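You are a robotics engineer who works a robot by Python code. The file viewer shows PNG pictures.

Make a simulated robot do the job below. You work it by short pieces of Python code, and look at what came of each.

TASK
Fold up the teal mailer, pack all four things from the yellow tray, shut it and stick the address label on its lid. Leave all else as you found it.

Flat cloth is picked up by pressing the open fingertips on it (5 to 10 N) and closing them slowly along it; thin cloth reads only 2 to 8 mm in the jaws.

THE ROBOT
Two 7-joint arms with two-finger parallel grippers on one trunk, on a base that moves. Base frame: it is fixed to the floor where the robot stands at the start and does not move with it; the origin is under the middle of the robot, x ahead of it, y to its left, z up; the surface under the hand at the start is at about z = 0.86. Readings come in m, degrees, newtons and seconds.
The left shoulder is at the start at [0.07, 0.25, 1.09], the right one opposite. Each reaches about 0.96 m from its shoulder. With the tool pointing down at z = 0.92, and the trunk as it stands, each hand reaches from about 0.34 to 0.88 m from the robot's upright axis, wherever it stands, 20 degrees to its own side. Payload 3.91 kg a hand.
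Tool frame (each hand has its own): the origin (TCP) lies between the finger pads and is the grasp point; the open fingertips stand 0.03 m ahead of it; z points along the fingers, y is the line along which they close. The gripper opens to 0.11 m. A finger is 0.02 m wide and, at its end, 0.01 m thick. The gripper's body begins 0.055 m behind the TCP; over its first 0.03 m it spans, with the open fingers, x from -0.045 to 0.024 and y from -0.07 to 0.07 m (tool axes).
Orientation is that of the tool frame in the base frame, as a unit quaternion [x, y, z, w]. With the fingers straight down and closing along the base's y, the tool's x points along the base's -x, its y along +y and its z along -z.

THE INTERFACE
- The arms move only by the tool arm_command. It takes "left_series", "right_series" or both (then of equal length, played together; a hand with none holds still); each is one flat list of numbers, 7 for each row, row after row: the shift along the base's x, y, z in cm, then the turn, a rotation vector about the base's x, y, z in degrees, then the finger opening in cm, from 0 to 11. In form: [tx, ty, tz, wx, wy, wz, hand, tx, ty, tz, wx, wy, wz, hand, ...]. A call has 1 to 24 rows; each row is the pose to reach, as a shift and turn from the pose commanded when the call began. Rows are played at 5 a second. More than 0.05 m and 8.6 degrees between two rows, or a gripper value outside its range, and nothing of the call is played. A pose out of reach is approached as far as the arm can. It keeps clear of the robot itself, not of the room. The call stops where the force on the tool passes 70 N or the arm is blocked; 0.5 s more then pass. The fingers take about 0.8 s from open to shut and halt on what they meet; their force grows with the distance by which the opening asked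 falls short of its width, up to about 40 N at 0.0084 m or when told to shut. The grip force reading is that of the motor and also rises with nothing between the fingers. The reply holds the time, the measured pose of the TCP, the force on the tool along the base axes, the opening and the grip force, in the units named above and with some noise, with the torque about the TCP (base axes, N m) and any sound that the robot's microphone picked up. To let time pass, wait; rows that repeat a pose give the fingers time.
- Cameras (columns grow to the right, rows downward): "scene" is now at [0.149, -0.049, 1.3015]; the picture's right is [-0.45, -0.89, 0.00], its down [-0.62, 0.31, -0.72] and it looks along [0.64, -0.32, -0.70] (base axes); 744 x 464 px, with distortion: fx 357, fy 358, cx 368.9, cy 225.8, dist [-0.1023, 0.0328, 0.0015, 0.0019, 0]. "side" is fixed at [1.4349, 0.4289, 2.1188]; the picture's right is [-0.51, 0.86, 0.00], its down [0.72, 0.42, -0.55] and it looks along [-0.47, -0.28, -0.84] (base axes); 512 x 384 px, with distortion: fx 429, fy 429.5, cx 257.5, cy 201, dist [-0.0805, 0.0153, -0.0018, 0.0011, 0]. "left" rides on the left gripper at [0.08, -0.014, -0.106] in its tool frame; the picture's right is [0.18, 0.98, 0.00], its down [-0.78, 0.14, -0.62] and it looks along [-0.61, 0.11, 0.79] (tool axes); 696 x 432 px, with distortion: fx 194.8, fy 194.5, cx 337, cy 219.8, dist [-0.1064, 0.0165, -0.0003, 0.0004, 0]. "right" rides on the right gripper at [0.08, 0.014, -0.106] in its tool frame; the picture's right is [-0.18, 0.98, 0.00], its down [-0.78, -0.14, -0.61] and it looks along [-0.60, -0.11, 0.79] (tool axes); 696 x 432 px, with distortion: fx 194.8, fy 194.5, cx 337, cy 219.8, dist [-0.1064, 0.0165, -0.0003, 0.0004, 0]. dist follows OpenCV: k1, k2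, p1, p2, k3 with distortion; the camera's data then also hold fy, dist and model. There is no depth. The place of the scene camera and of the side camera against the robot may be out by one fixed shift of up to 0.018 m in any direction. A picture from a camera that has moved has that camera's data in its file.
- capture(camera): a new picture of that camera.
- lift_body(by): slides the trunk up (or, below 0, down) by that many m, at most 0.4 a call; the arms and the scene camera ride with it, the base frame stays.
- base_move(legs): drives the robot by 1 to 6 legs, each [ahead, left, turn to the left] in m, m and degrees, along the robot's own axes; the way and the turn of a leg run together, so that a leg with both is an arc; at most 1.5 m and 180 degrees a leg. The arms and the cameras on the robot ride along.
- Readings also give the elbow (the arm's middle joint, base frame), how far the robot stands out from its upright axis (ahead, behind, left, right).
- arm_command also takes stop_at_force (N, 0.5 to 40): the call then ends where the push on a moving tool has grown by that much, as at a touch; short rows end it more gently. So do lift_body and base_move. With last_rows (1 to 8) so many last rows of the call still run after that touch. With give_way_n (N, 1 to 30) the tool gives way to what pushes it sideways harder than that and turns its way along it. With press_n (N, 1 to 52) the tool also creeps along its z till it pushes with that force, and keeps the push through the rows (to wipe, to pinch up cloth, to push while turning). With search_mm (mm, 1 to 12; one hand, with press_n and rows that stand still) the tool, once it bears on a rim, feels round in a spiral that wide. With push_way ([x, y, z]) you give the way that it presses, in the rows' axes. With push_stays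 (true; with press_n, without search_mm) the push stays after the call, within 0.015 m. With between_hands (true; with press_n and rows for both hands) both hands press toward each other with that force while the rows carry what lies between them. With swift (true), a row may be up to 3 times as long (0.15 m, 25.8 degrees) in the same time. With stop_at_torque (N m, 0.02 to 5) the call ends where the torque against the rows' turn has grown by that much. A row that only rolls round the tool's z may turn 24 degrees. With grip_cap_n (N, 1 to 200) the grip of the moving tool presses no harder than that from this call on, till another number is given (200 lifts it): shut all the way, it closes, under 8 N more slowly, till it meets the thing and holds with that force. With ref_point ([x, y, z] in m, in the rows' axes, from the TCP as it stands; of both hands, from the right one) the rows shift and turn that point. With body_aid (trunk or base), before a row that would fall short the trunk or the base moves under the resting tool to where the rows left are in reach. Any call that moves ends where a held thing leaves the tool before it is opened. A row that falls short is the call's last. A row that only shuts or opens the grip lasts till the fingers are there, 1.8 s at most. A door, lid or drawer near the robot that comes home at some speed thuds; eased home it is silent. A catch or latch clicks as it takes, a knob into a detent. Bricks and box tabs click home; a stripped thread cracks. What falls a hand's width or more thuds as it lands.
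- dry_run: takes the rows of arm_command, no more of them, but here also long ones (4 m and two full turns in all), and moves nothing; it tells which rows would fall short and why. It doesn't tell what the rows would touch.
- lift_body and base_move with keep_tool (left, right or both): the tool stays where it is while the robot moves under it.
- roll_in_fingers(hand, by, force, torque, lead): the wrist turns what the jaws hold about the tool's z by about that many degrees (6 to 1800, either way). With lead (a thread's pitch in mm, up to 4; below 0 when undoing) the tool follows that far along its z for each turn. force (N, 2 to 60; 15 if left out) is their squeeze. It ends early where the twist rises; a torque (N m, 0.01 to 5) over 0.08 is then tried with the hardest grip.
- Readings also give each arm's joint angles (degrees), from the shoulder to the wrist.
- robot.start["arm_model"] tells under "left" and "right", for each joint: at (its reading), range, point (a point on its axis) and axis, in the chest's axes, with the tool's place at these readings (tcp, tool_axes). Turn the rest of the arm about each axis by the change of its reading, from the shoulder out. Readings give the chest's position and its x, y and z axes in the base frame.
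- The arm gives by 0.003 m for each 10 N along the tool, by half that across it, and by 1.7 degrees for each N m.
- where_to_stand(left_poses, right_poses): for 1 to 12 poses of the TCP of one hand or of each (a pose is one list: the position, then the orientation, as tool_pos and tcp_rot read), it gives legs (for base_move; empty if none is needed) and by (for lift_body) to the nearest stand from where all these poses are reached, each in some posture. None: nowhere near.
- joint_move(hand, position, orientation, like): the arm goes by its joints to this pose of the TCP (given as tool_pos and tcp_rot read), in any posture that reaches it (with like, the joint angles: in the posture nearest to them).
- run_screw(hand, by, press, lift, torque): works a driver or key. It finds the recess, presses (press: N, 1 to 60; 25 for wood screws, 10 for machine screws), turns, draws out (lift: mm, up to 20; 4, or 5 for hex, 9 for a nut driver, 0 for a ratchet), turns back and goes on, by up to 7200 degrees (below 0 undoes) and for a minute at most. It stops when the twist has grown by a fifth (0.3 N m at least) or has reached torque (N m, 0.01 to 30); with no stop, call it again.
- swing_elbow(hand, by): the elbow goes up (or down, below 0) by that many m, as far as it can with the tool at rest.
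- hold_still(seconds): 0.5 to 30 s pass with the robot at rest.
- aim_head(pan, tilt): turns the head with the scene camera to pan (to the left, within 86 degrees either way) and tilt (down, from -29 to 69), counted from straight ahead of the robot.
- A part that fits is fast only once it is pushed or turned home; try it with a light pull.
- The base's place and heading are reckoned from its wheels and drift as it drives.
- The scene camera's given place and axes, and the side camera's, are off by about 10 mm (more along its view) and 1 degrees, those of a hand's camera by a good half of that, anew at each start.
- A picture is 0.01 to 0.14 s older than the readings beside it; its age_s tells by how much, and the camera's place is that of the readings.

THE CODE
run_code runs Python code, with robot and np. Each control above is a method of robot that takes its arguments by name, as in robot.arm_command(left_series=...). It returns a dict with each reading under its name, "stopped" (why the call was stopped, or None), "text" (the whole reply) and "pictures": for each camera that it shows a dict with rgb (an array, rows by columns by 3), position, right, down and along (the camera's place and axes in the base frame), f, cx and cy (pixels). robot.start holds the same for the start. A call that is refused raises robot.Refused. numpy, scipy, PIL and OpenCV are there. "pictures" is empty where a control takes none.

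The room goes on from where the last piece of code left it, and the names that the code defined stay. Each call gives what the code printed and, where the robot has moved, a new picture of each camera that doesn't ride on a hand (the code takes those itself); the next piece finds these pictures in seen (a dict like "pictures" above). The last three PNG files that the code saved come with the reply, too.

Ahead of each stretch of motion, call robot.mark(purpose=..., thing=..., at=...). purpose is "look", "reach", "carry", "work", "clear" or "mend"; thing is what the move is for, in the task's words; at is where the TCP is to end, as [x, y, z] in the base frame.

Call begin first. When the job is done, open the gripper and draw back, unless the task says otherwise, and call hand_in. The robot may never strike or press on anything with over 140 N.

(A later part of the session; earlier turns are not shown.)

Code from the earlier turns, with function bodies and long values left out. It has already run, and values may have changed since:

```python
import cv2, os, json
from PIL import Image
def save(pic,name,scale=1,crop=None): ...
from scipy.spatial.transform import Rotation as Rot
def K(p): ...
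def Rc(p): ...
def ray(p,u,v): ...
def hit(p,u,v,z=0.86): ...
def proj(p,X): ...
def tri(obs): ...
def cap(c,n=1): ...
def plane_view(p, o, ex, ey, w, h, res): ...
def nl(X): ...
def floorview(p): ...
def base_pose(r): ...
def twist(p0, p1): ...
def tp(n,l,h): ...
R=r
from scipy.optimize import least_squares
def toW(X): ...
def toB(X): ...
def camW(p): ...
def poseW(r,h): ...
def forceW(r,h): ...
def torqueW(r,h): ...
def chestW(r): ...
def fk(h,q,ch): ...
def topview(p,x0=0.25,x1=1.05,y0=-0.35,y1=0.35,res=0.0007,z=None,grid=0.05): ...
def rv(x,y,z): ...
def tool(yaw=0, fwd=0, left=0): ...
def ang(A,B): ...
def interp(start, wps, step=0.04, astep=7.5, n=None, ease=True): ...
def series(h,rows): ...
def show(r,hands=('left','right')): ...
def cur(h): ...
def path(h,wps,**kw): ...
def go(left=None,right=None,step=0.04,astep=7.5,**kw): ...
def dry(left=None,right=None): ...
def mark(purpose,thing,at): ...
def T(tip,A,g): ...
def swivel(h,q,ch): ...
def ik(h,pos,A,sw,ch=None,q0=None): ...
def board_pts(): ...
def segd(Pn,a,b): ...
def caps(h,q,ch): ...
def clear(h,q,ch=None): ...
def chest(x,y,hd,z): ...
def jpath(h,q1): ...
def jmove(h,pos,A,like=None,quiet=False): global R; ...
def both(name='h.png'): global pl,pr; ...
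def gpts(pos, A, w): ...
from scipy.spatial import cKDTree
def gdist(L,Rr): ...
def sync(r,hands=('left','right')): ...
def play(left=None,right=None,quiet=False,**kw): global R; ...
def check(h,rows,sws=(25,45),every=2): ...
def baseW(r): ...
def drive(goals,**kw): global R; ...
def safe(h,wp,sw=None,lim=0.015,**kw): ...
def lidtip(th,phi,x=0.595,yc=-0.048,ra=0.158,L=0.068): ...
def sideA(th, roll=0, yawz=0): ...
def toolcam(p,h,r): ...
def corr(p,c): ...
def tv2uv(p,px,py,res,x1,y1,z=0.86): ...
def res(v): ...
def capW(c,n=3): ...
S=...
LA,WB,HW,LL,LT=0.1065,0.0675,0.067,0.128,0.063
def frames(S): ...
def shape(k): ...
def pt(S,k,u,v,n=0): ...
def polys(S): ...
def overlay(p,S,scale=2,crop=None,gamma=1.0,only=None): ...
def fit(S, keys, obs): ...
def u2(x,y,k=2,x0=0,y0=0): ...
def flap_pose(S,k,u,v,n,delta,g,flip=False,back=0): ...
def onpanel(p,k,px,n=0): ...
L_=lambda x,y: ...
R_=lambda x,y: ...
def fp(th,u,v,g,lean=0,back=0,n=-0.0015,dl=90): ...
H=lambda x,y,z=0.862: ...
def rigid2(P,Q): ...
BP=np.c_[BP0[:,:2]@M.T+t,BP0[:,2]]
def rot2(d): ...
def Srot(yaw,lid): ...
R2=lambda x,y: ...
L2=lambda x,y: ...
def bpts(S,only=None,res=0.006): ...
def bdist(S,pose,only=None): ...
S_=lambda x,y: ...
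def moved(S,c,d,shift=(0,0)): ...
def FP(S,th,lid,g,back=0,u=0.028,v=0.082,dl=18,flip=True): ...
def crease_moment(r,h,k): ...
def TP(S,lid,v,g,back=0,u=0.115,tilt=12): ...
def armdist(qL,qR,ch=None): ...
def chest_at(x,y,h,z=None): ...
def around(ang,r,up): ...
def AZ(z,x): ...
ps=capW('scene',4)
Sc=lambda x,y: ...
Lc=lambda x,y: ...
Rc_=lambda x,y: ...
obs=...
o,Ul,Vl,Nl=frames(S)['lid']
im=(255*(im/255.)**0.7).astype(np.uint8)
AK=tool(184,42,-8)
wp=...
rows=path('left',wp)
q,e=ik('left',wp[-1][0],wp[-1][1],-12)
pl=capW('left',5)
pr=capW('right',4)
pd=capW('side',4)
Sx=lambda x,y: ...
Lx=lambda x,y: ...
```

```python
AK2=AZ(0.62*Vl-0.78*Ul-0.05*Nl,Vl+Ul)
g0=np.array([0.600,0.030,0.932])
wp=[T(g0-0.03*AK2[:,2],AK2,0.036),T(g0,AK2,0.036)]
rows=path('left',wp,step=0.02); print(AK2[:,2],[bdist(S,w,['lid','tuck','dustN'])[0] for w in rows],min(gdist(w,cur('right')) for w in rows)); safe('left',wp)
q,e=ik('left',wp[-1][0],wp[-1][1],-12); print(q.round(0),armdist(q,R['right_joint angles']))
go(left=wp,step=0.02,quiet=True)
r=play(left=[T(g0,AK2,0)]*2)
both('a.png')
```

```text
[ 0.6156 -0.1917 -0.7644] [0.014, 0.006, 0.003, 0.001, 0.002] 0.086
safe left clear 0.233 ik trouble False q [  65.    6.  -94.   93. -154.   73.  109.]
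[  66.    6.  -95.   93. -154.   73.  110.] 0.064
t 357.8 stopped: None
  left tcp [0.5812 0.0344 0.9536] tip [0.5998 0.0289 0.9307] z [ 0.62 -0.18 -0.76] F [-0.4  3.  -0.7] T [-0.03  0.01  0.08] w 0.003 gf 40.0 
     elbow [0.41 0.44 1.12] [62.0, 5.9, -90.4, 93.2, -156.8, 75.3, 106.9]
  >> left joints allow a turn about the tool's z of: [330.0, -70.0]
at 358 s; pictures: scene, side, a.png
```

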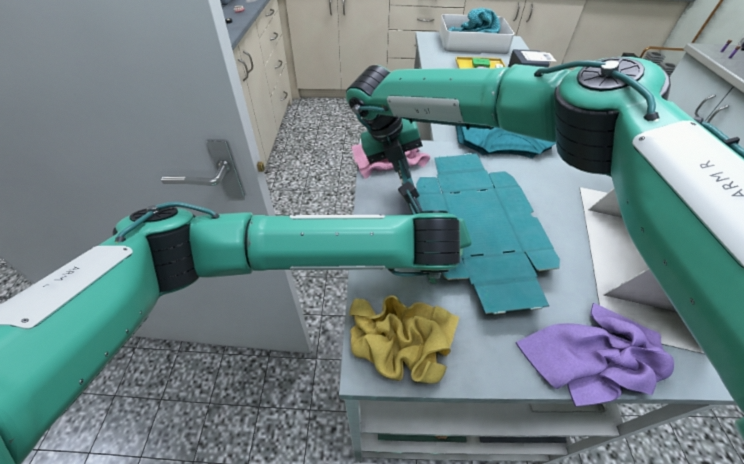

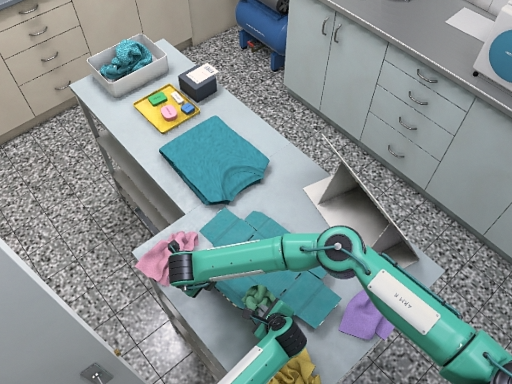

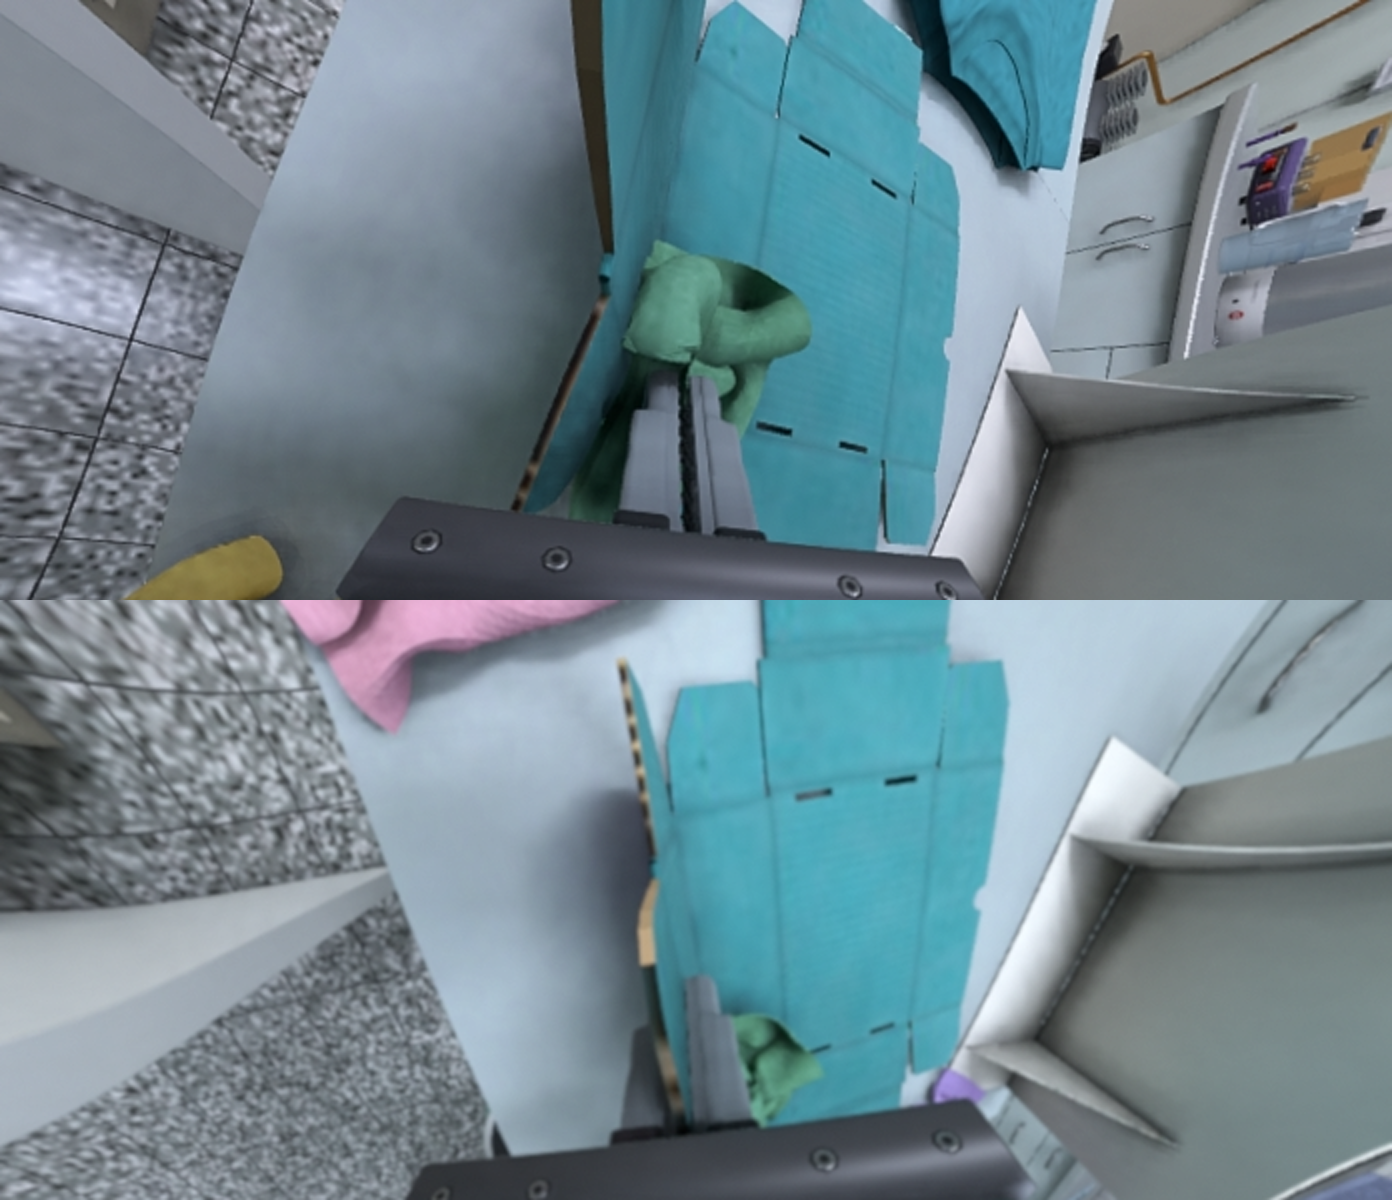

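```python
LP=lambda u,v,n:pt(S,'lid',u,v,n)
AK3=AZ(0.72*Vl-0.69*Ul-0.1*Nl,Vl+Ul)
wp=[T(LP(0.085,-0.103,0.014),AK2,0),T(LP(0.15,-0.106,0.011),AK3,0),T(LP(0.21,-0.115,0.006),AK3,0)]
q=np.array(R['left_joint angles'])
for w in wp:
    q,e=ik('left',w[0],w[1],-14,q0=q); print(q.round(0),round(e,2),armdist(q,R['right_joint angles']),gdist(w,cur('right')),bdist(S,w,['lid','tuck','dustN'])[0])
mark('work','green cloth off the mailer',wp[-1][0])
r=go(left=wp[:2],step=0.015,stop_at_force=6); show(R,('right',))
both('a.png')
```

```text
[  66.    9.  -92.   97. -153.   75.  107.] 0.0 0.043 0.069 0.002
[  69.   11.  -90.  104. -156.   86.  109.] 0.0 0.023 0.083 0.009
[  72.   14.  -86.  111. -152.   91.  108.] 0.0 0.024 0.086 0.039
t 359.2 stopped: stopped in row 3 (left hand): the force on the tool changed by as much as was asked; the commanded pose now lies on the row's line, as far along as the tool got
  left tcp [0.5809 0.0425 0.9652] tip [0.5993 0.0368 0.9422] z [ 0.61 -0.19 -0.77] F [-1.4 -0.9 -0.8] T [-0.08  0.07 -0.02] w 0.003 gf 40.2 
     elbow [0.42 0.45 1.13] [63.3, 7.4, -90.2, 95.3, -155.2, 75.6, 106.8]
  >> left joints allow a turn about the tool's z of: [330.0, -80.0]
  >> stopped in row 3 (left hand): the force on the tool changed by as much as was asked; the commanded pose now lies on the row's line, as far along as the tool got
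t 359.2 stopped: stopped in row 3 (left hand): the force on the tool changed by as much as was asked; the commanded pose now lies on the row's line, as far along as the tool got
  right tcp [0.7425 0.1025 1.0046] tip [0.7443 0.0919 0.9766] z [ 0.06 -0.35 -0.93] F [0.9 0.7 4.4] T [-0.22 -0.01  0.05] w 0.0025 gf 40.6 
     elbow [ 0.48 -0.09  1.29] [89.3, 3.2, -112.4, 52.1, -92.6, 85.7, 46.0]
  >> left joints allow a turn about the tool's z of: [330.0, -80.0]
  >> stopped in row 3 (left hand): the force on the tool changed by as much as was asked; the commanded pose now lies on the row's line, as far along as the tool got
at 359 s; pictures: scene, side, a.png
```

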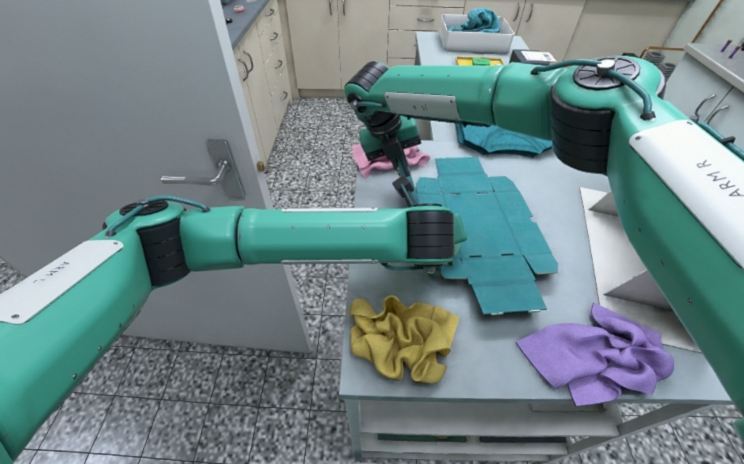

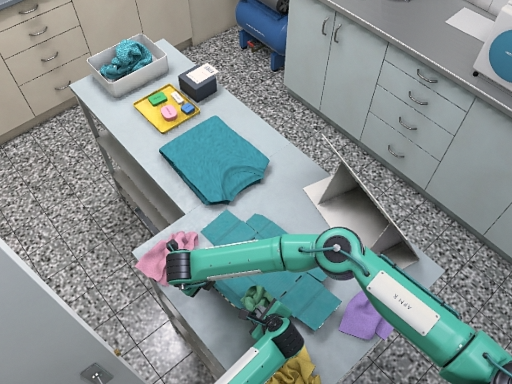

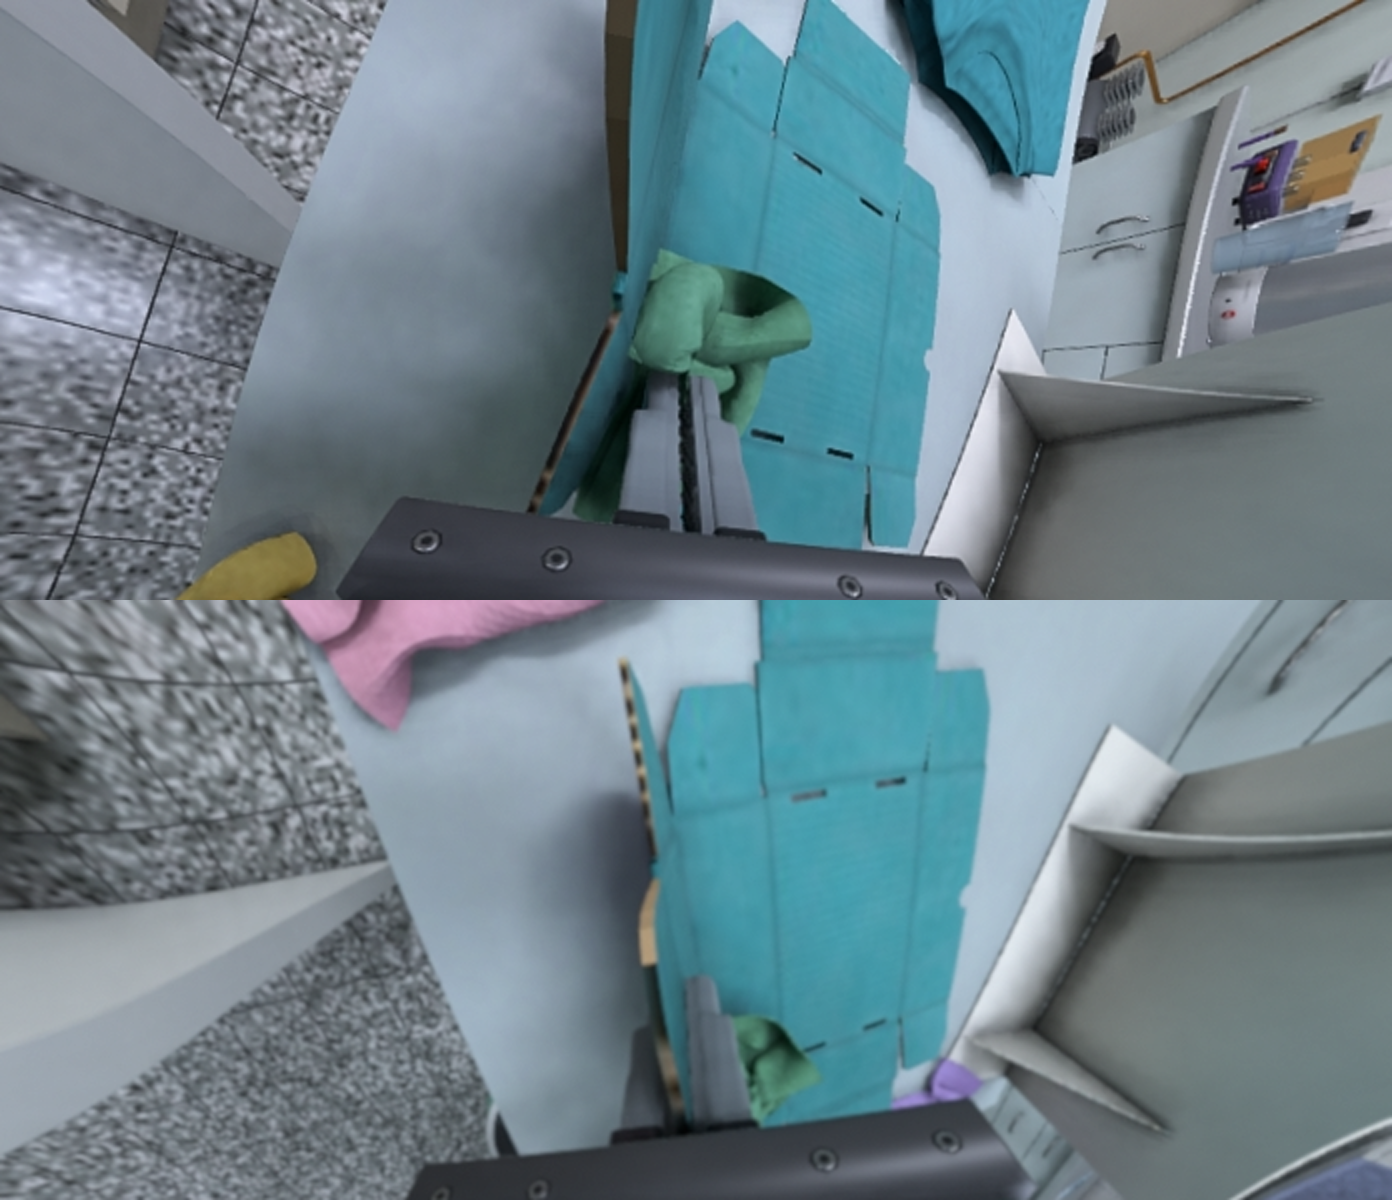

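```python
wp=[T(LP(0.09,-0.106,0.021),AK2,0),T(LP(0.15,-0.108,0.016),AK3,0)]
r=go(left=wp,step=0.015,stop_at_force=8); show(R,('right',))
both('a.png')
```

```text
t 360.9 stopped: stopped in row 3 (left hand): the force on the tool changed by as much as was asked; the commanded pose now lies on the row's line, as far along as the tool got
  left tcp [0.5787 0.0506 0.9795] tip [0.597  0.0446 0.9565] z [ 0.61 -0.2  -0.77] F [-1.7 -1.2 -4.7] T [-0.03  0.12 -0.02] w 0.003 gf 39.6 
     elbow [0.42 0.46 1.13] [64.0, 8.6, -89.2, 97.4, -154.0, 76.2, 105.6]
  >> left joints allow a turn about the tool's z of: [330.0, -80.0]
  >> stopped in row 3 (left hand): the force on the tool changed by as much as was asked; the commanded pose now lies on the row's line, as far along as the tool got
t 360.9 stopped: stopped in row 3 (left hand): the force on the tool changed by as much as was asked; the commanded pose now lies on the row's line, as far along as the tool got
  right tcp [0.7427 0.1033 1.0116] tip [0.7438 0.0924 0.9837] z [ 0.04 -0.36 -0.93] F [1.2 0.7 5.7] T [-0.21  0.18 -0.01] w 0.0025 gf 39.7 
     elbow [ 0.48 -0.08  1.3 ] [89.3, 2.2, -112.1, 50.2, -91.7, 87.5, 45.0]
  >> left joints allow a turn about the tool's z of: [330.0, -80.0]
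  >> stopped in row 3 (left hand): the force on the tool changed by as much as was asked; the commanded pose now lies on the row's line, as far along as the tool got
at 361 s; pictures: scene, side, a.png
```

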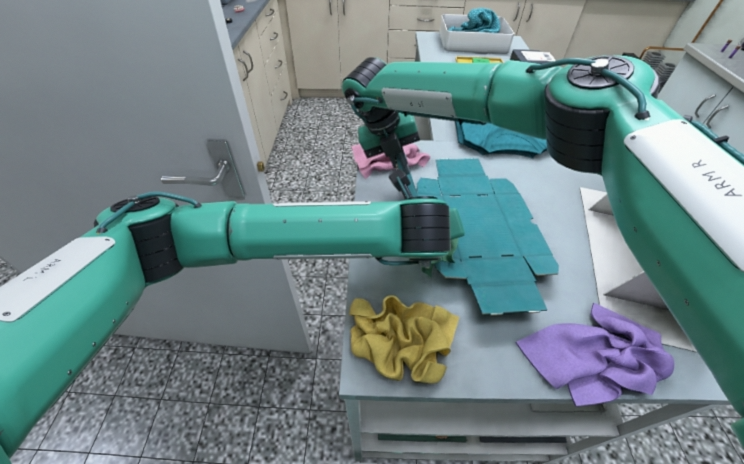

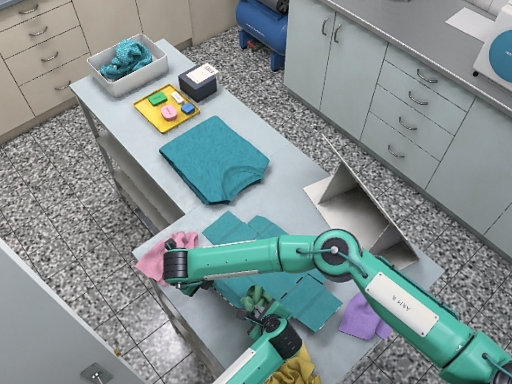

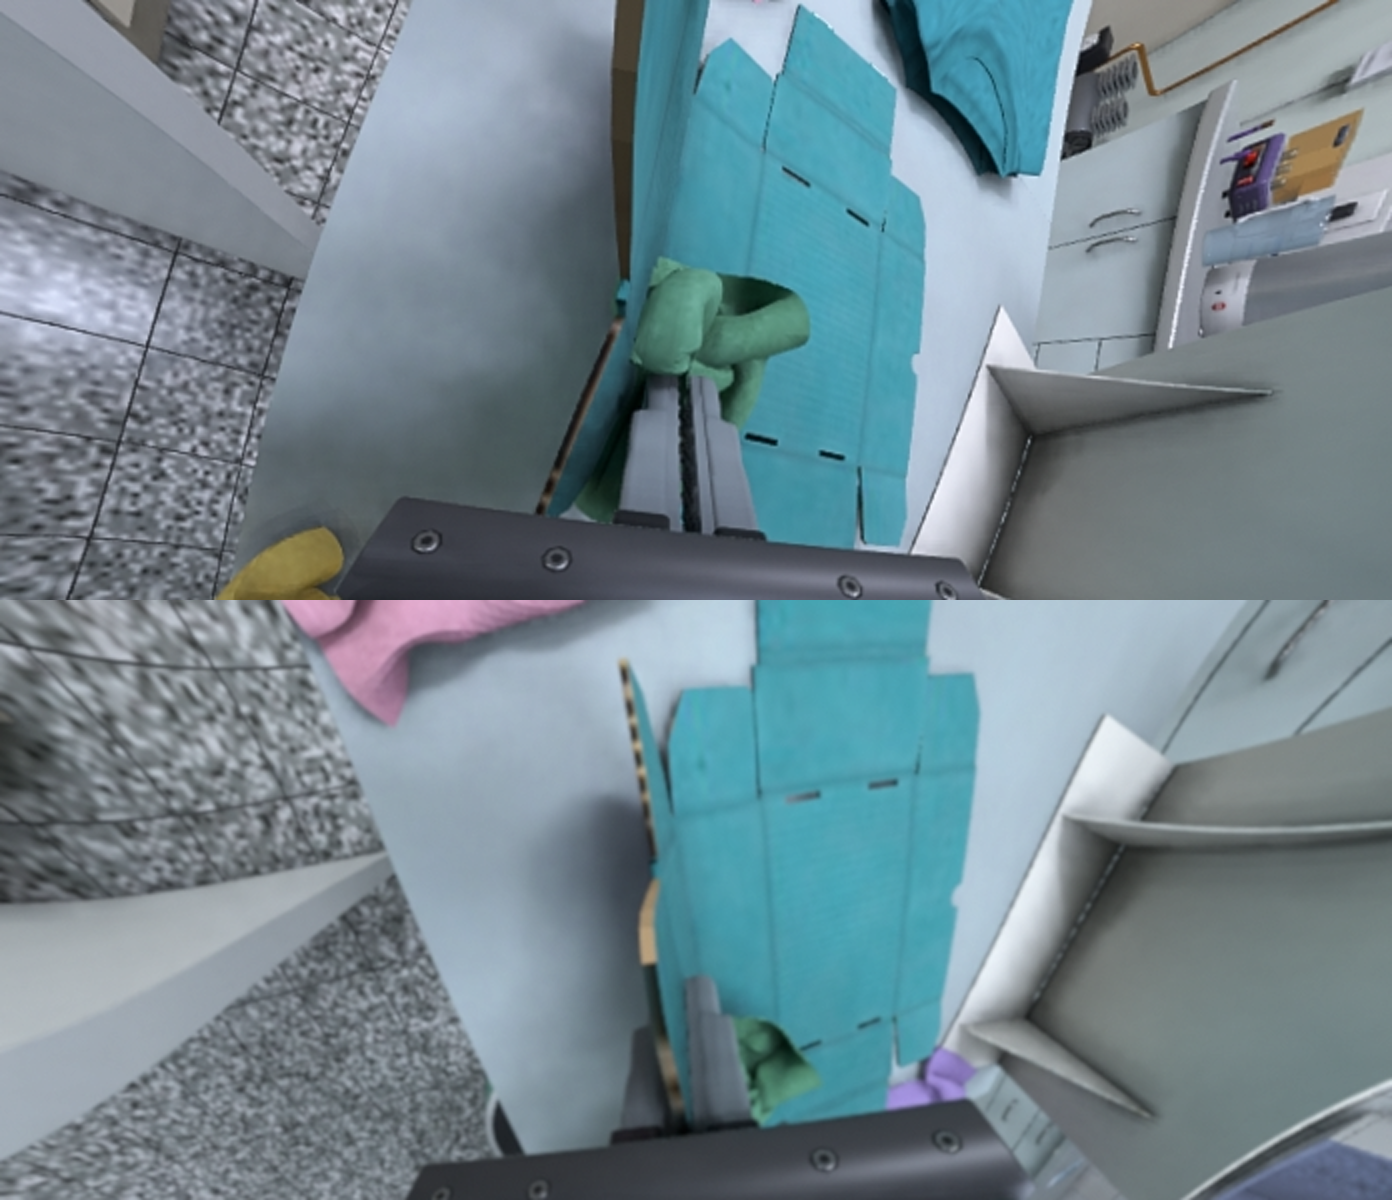

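```python
p,A_,g=cur('left'); tip=p+0.03*A_[:,2]
mark('clear','green cloth',[0.5,0.08,0.98])
play(left=[T(tip+[0,-0.004,-0.006],A_,0.03)],quiet=True)
Am=AZ([0.62,-0.35,-0.70],[0.6,-0.3,0.7])
wp=[T(tip+[-0.045,-0.005,0.015],A_,0.04),T([0.495,0.07,0.945],Am,0.055)]
safe('left',wp); print(min(gpts(*w)[:,2].min() for w in path('left',wp)))
r=go(left=wp)
pl=capW('left',5); ps=capW('scene',4); pr=capW('right',3)
Image.fromarray(overlay(pl,None,6,(250,20,470,200),gamma=0.75)).save('a.png'); show(R,('right',))
```

```text
safe left clear 0.245 ik trouble True q [  66.   16. -102.  116. -164.   73.   83.]
0.9360823418389989
t 365.0 stopped: None
  left tcp [0.4777 0.0806 0.9647] tip [0.4966 0.07   0.9439] z [ 0.63 -0.35 -0.69] F [0.9 0.8 0.2] T [0.03 0.01 0.  ] w 0.0553 gf 0.0 
     elbow [0.42 0.5  1.17] [69.8, 15.2, -106.2, 116.1, -164.3, 72.5, 87.9]
  >> left joints allow a turn about the tool's z of: [320.0, -80.0]
t 365.0 stopped: None
  right tcp [0.7425 0.1032 1.0088] tip [0.7438 0.0924 0.9808] z [ 0.04 -0.36 -0.93] F [-0.4 -0.2  1.9] T [-0.14 -0.22 -0.06] w 0.0025 gf 39.9 
     elbow [ 0.48 -0.08  1.3 ] [89.3, 2.6, -112.3, 50.9, -92.1, 86.9, 45.8]
  >> left joints allow a turn about the tool's z of: [320.0, -80.0]
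at 365 s; pictures: scene, side, a.png
```

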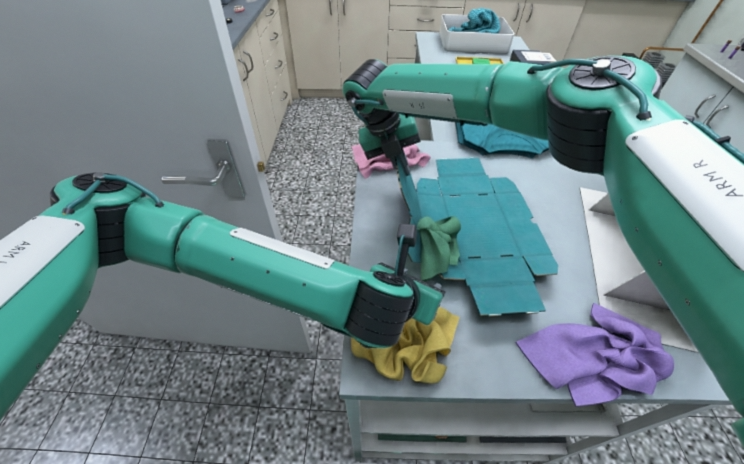

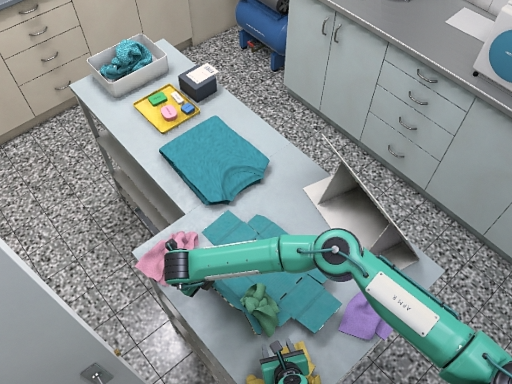

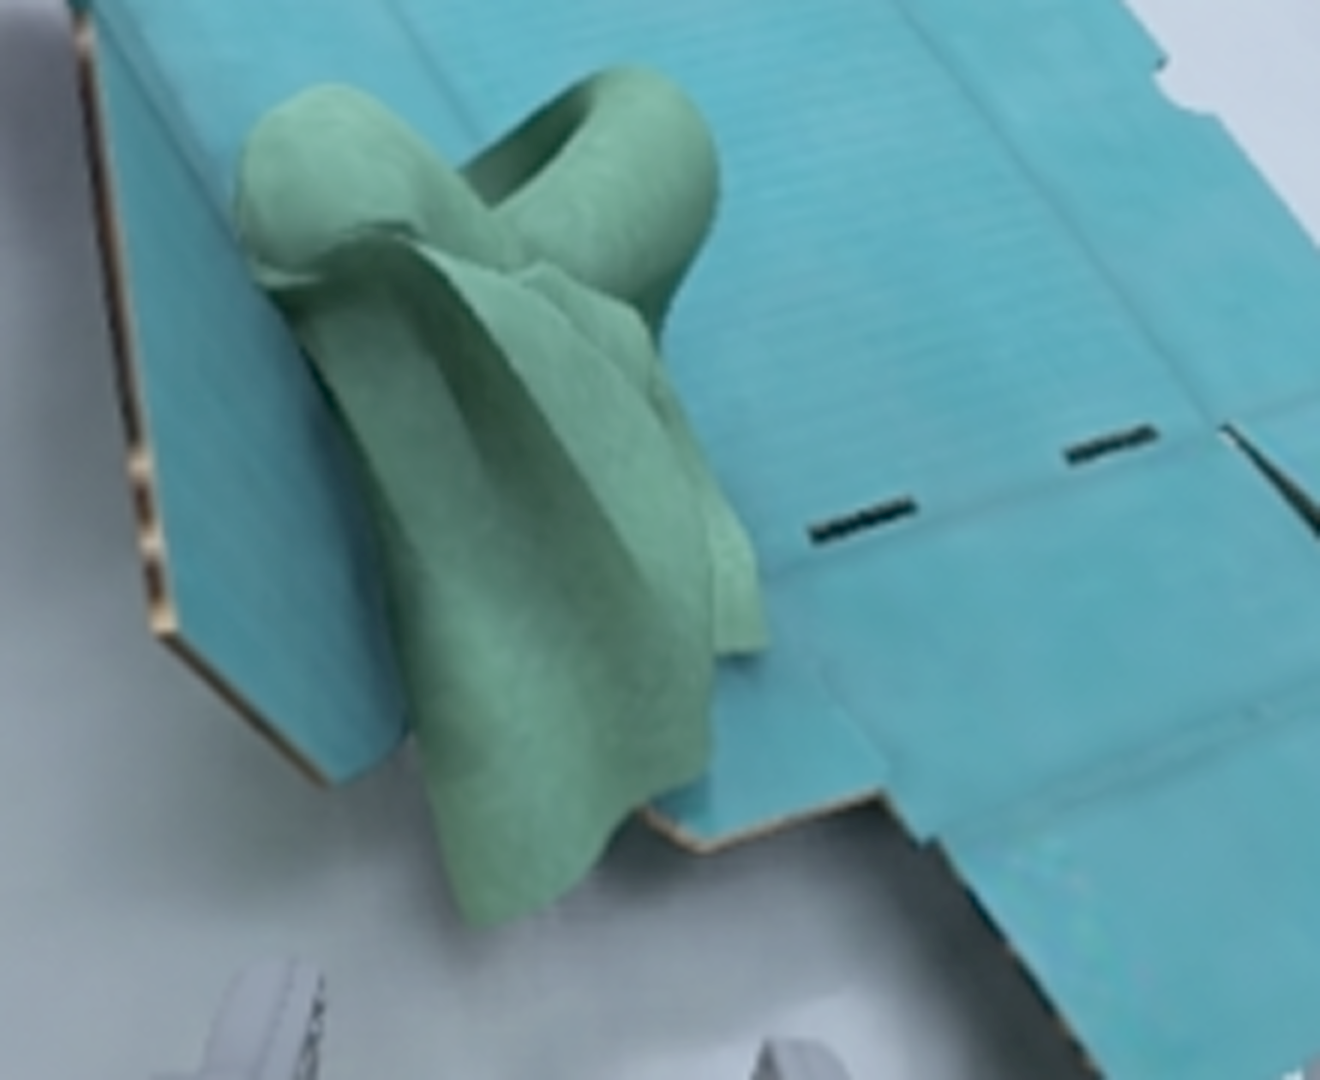

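```python
a=overlay(ps,None,12,(400,195,470,275),gamma=0.8); b=overlay(pl,None,12,(255,15,335,95),gamma=0.75)
Image.fromarray(np.hstack([a,b])).save('a.png')
```

```text
at 365 s; pictures: a.png
```

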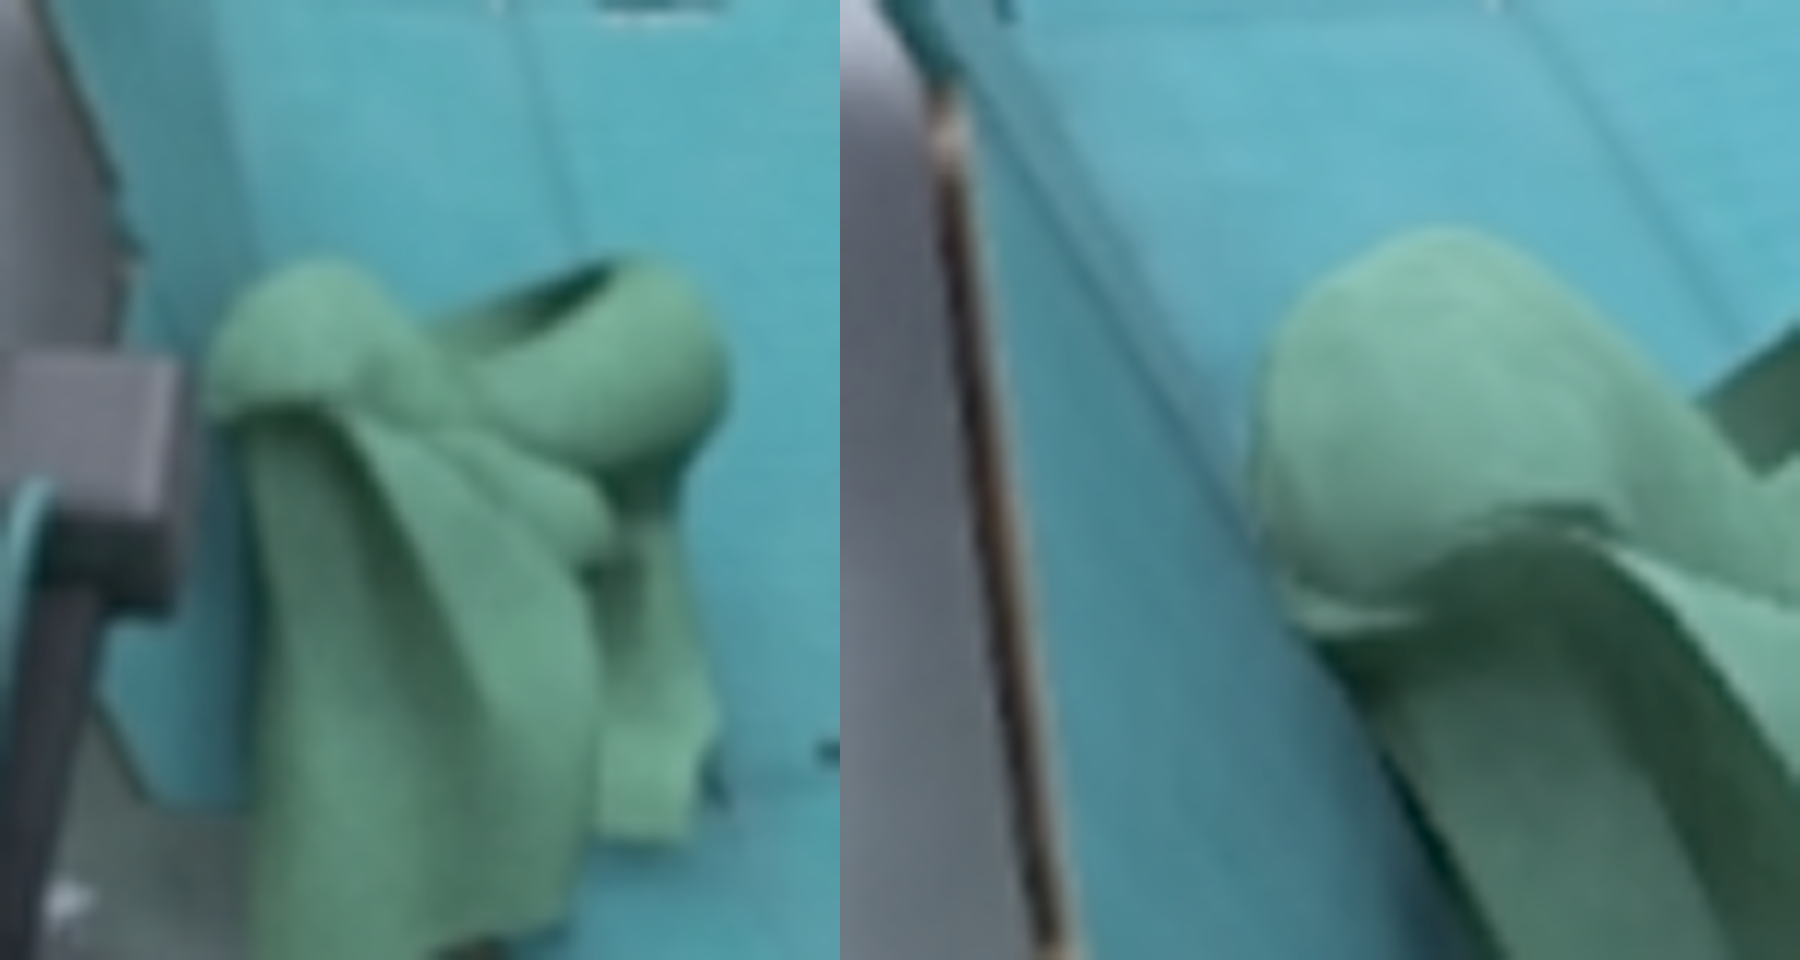

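```python
Image.fromarray(np.vstack([overlay(pl,S,2,(0,0,696,300)),overlay(pr,S,2,(0,0,696,300))])).save('a.png')
save(ps,'b.png',5,(380,130,600,330))
```

```text
at 365 s; pictures: a.png, b.png
```

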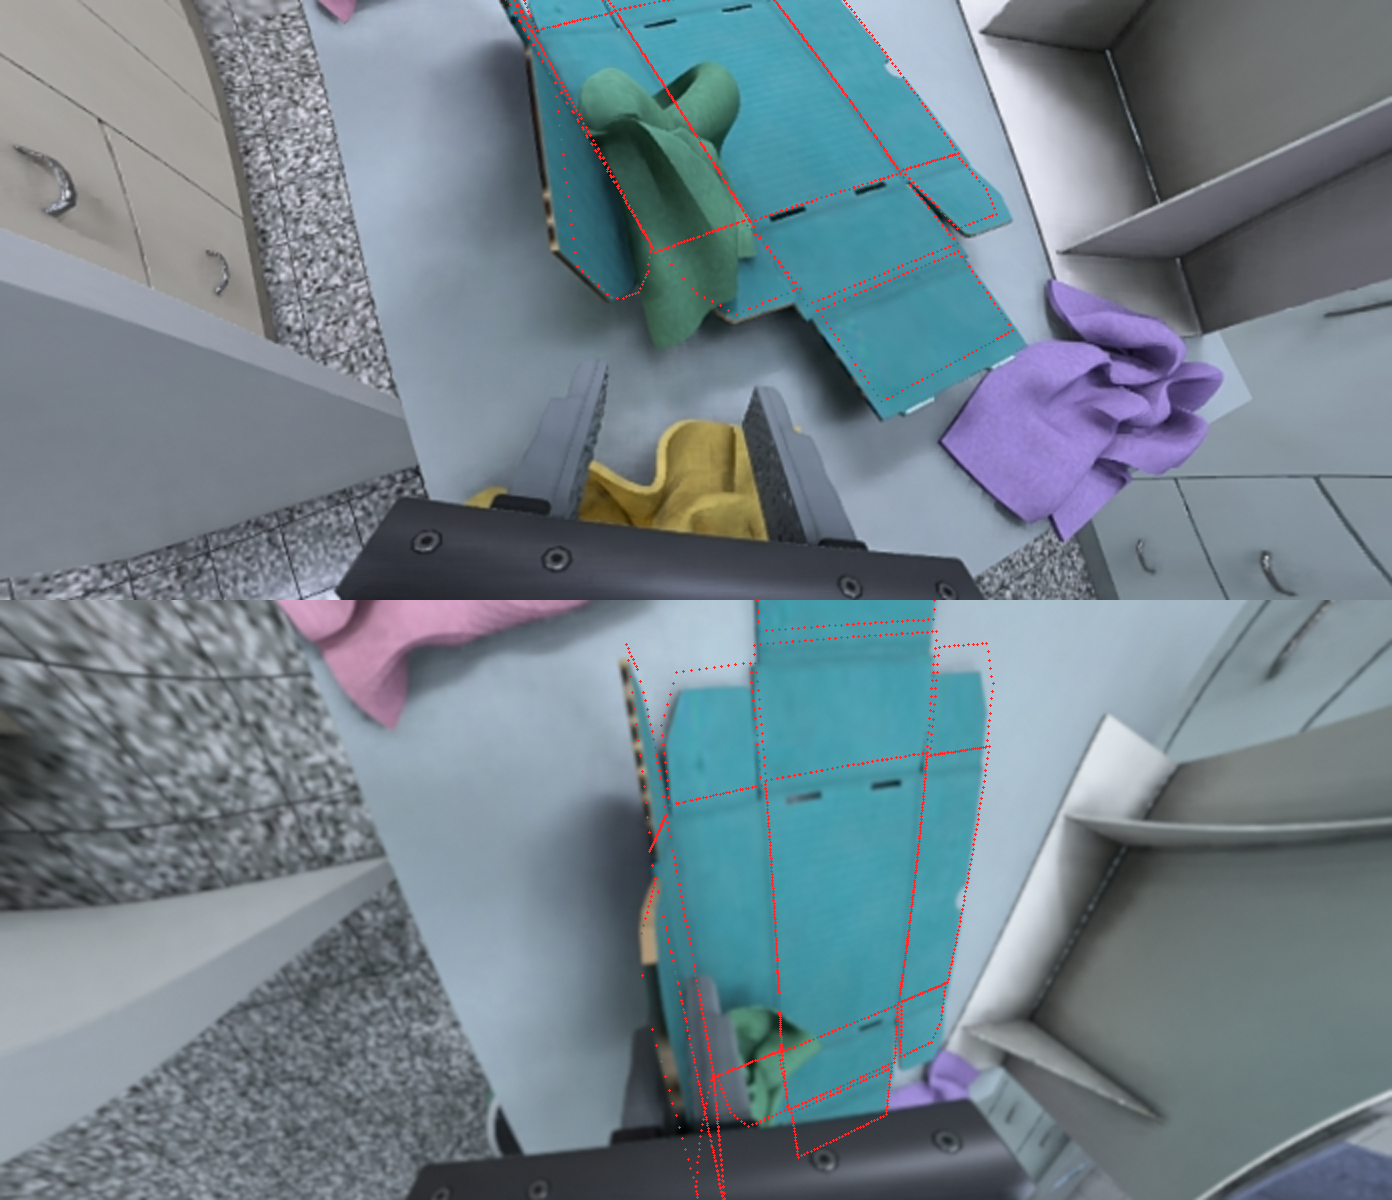

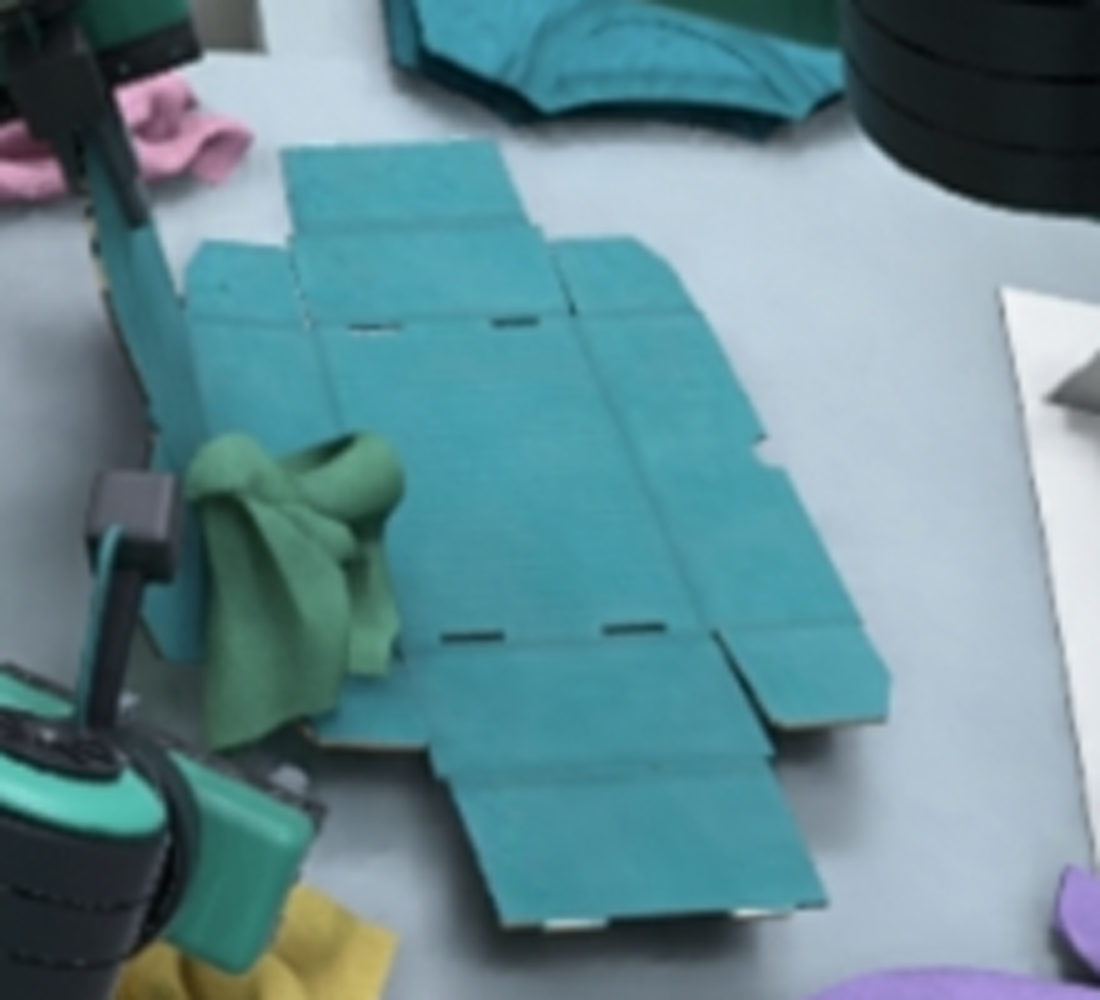

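```python
L2=lambda x,y:u2(x,y,2,0,0); R2=lambda x,y:u2(x,y-600,2,0,0)
obs=[(ps,'base',-LA,-WB,*Sc(714,631)),(ps,'base',LA,-WB,*Sc(574,315)),(ps,'base',LA,WB,*Sc(309,329)),(ps,'front',0.067,-0.1045,*Sc(860,620)),(ps,'lid',0.128,-0.1,*Sc(151,426)),(ps,'innN',0.066,-0.06,*Sc(828,904)),(ps,'innN',0.066,0.06,*Sc(503,922)),
 (pr,'base',-LA,-WB,*R2(897,1018)),(pr,'base',LA,WB,*R2(760,802)),(pr,'base',LA,-WB,*R2(921,773)),(pr,'lid',0,0.1,*R2(673,812)),
 (pl,'base',-LA,-WB,*L2(907,181)),(pl,'dustN',0.057,0.103,*L2(556,251)),(pl,'dustN',0.0,0.12,*L2(530,48)),(pl,'innN',0.066,0.06,*L2(882,418))]
fit(S,['x','y','z','yaw','pitch','roll','lid','dustN','sideN'],obs)
def about(pose,o,ax,deg):
    M=Rot.from_rotvec(np.array(ax)*np.radians(deg)).as_matrix(); return (o+M@(pose[0]-o),M@pose[1],pose[2])
o,Ul,Vl,Nl=frames(S)['lid']; dl_=92-S['lid']
RW=about(cur('right'),o,Vl,dl_); print('right',RW[0],RW[1][:,2])
qR,e=ik('right',RW[0],RW[1],40); print(qR.round(0),e,clear('right',qR))
for dl,u,v in ((35,0.026,0.08),(45,0.022,0.078)):
  q=np.array(R['left_joint angles'])
  for th in (-25,-50,-75,-100,-115,-130):
    w,Q=FP(S,th,92,0,u=u,v=v,dl=dl); q,e=ik('left',w[0],w[1],-5,q0=q)
    print(dl,th,w[0].round(3),w[1][:,2].round(2),q.round(0),round(e,2),'door',clear('left',q)[1],'gd',gdist(w,RW),armdist(q,qR),'tuck',bdist(Q,w,['lid','tuck'])[0])
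```

```text
{'x': 0.7042, 'y': -0.0906, 'z': 0.8751, 'yaw': 3.3479, 'pitch': 5.2257, 'roll': -0.6575, 'lid': 68.5294, 'dustN': -23.1516, 'sideN': 3.4883} res [0.4 0.6 0.5 0.  1.2 2.2 0.1 1.3 0.2 0.2 1.7 1.3 0.4 0.1 0.  0.5 2.4 4.2
 0.3 0.8 2.5 5.7 0.9 0.2 0.6 2.9 0.4 2.4 1.  0.9]
right [0.7497 0.0423 1.0092] [ 0.0773  0.0531 -0.9956]
[ 101.   14. -132.   64.  -60.   56.   35.] 4.440892098500626e-14 (array([0.218, 0.233, 0.375, 0.339, 0.421]), np.float64(0.299))
35 -25 [0.567 0.053 0.991] [ 0.45 -0.2  -0.87] [  75.    8.  -96.   96. -134.   72.   72.] 0.0 door 0.22 gd 0.056 0.067 tuck 0.017
35 -50 [0.578 0.068 0.99 ] [ 0.32 -0.4  -0.86] [  75.   15.  -95.   96. -123.   57.   40.] 0.0 door 0.214 gd 0.044 0.066 tuck 0.017
35 -75 [0.594 0.078 0.989] [ 0.1  -0.53 -0.84] [ 74.  17. -93.  88. -99.  50.  -3.] 0.0 door 0.184 gd 0.03 0.041 tuck 0.017
35 -100 [0.613 0.079 0.987] [-0.14 -0.55 -0.82] [ 75.  13. -91.  74. -75.  58. -45.] 0.0 door 0.152 gd 0.003 0.001 tuck 0.014
35 -115 [0.624 0.076 0.986] [-0.29 -0.52 -0.81] [ 75.   8. -91.  63. -66.  68. -67.] 0.0 door 0.144 gd 0.001 -0.02 tuck 0.008
35 -130 [0.633 0.07  0.985] [-0.42 -0.45 -0.79] [ 75.   1. -91.  49. -62.  79. -86.] 0.0 door 0.151 gd 0.001 -0.033 tuck 0.001
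45 -25 [0.567 0.053 0.985] [ 0.59 -0.25 -0.77] [  73.   10.  -99.  100. -148.   70.   79.] 0.0 door 0.225 gd 0.077 0.089 tuck 0.014
45 -50 [0.578 0.069 0.985] [ 0.42 -0.5  -0.76] [  72.   18.  -96.   99. -136.   49.   48.] 0.0 door 0.224 gd 0.058 0.083 tuck 0.014
45 -75 [0.594 0.078 0.983] [ 0.15 -0.66 -0.74] [  72.   20.  -93.   90. -100.   39.   -4.] 0.0 door 0.185 gd 0.04 0.057 tuck 0.014
45 -100 [0.613 0.079 0.982] [-0.15 -0.69 -0.71] [ 72.  16. -92.  74. -66.  51. -54.] 0.0 door 0.141 gd 0.006 0.017 tuck 0.011
45 -115 [0.623 0.076 0.981] [-0.33 -0.64 -0.69] [ 73.  10. -91.  61. -56.  65. -75.] 0.0 door 0.13 gd 0.003 -0.003 tuck 0.006
45 -130 [0.633 0.07  0.98 ] [-0.49 -0.55 -0.68] [ 73.   1. -91.  44. -52.  81. -92.] 0.0 door 0.14 gd 0.001 -0.019 tuck 0.002
at 365 s; pictures: none, as the robot has not moved
```

```python
def xf(S,M,t):
    # rigid move of the whole blank: X -> M X + t
    Q=dict(S); B=M@rv(0,0,S['yaw'])@rv(S['roll'],S['pitch'],0); c=M@np.array([S['x'],S['y'],S['z']])+t
    s=least_squares(lambda v:(rv(0,0,v[0])@rv(v[1],v[2],0)-B).ravel(),[S['yaw'],S['roll'],S['pitch']])
    Q.update(x=c[0],y=c[1],z=c[2],yaw=s.x[0],roll=s.x[1],pitch=s.x[2]); return Q
def xfp(w,M,t): return (M@w[0]+t,M@w[1],w[2])
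def yaw_about(c,deg,shift): M=rv(0,0,deg); return M,np.array(c)-M@np.array(c)+np.array(shift)
cz=pt(dict(S,lid=92),'lid',0.08,-0.1)
for dl,u,v in ((60,0.02,0.075),(75,0.018,0.075)):
  q=np.array(R['left_joint angles']); qR=np.array(R['right_joint angles'])
  for th,yw in ((-25,0),(-50,0),(-75,5),(-100,12),(-115,17),(-128,20)):
    M,t=yaw_about(cz,yw,(0,-0.03,0.05)); S2=xf(S,M,t); Rw=xfp(RW,M,t); qR,eR=ik('right',Rw[0],Rw[1],40,q0=qR)
    w,Q=FP(S2,th,92,0,u=u,v=v,dl=dl); q,e=ik('left',w[0],w[1],-15,q0=q)
    print(dl,th,w[0].round(3),w[1][:,2].round(2),q.round(0),round(e,2),round(eR,2),'door',clear('left',q)[1],'gd',gdist(w,Rw),armdist(q,qR),'tuck',bdist(Q,w,['lid','tuck'])[0],'board',round(cKDTree(BP).query(bpts(Q,res=0.015))[0].min(),3))
```

```text
60 -25 [0.563 0.025 1.027] [ 0.75 -0.31 -0.58] [  74.    7. -100.  103. -164.   73.   88.] 0.05 0.0 door 0.222 gd 0.115 0.123 tuck 0.015 board 0.116
60 -50 [0.575 0.041 1.026] [ 0.54 -0.62 -0.56] [  64.   18.  -88.  104. -155.   47.   54.] 0.0 0.0 door 0.246 gd 0.093 0.11 tuck 0.015 board 0.116
60 -75 [0.588 0.049 1.024] [ 0.29 -0.79 -0.54] [  64.   21.  -84.   96. -118.   31.   10.] 0.0 0.0 door 0.21 gd 0.069 0.079 tuck 0.015 board 0.123
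60 -100 [0.602 0.052 1.022] [ 0.03 -0.86 -0.5 ] [ 65.  20. -82.  85. -74.  36. -41.] 0.0 0.0 door 0.166 gd 0.036 0.041 tuck 0.011 board 0.139
60 -115 [0.61  0.052 1.021] [-0.12 -0.87 -0.48] [ 66.  17. -82.  76. -59.  46. -60.] 0.0 0.0 door 0.146 gd 0.014 0.016 tuck 0.006 board 0.138
60 -128 [0.618 0.051 1.02 ] [-0.27 -0.84 -0.47] [ 67.  13. -82.  66. -51.  57. -73.] 0.0 0.0 door 0.132 gd 0.002 -0.006 tuck 0.002 board 0.135
75 -25 [0.562 0.025 1.019] [ 0.87 -0.35 -0.35] [ 106.  -18. -142.  103. -164.   70.  147.] 0.31 0.0 door 0.263 gd 0.137 0.162 tuck 0.015 board 0.116
75 -50 [0.574 0.042 1.019] [ 0.63 -0.7  -0.33] [  31.   13.  -57.  104. -164.   40.   22.] 0.25 0.0 door 0.297 gd 0.124 0.137 tuck 0.015 board 0.116
75 -75 [0.587 0.05  1.017] [ 0.36 -0.88 -0.3 ] [  59.   24.  -86.   96. -129.   12.   15.] 0.0 0.0 door 0.218 gd 0.09 0.103 tuck 0.015 board 0.123
75 -100 [0.602 0.053 1.015] [ 0.06 -0.96 -0.26] [  79.   19. -111.   83. -164.  -22.   64.] 0.03 0.0 door 0.157 gd 0.048 0.061 tuck 0.012 board 0.139
75 -115 [0.61  0.053 1.014] [-0.1  -0.97 -0.24] [  81.   15. -116.   74. -164.  -38.   65.] 0.04 0.0 door 0.135 gd 0.021 0.032 tuck 0.007 board 0.138
75 -128 [0.618 0.052 1.013] [-0.27 -0.94 -0.22] [  82.    9. -121.   62. -164.  -54.   65.] 0.04 0.0 door 0.121 gd 0.004 0.008 tuck 0.002 board 0.135
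at 365 s; pictures: none, as the robot has not moved
```

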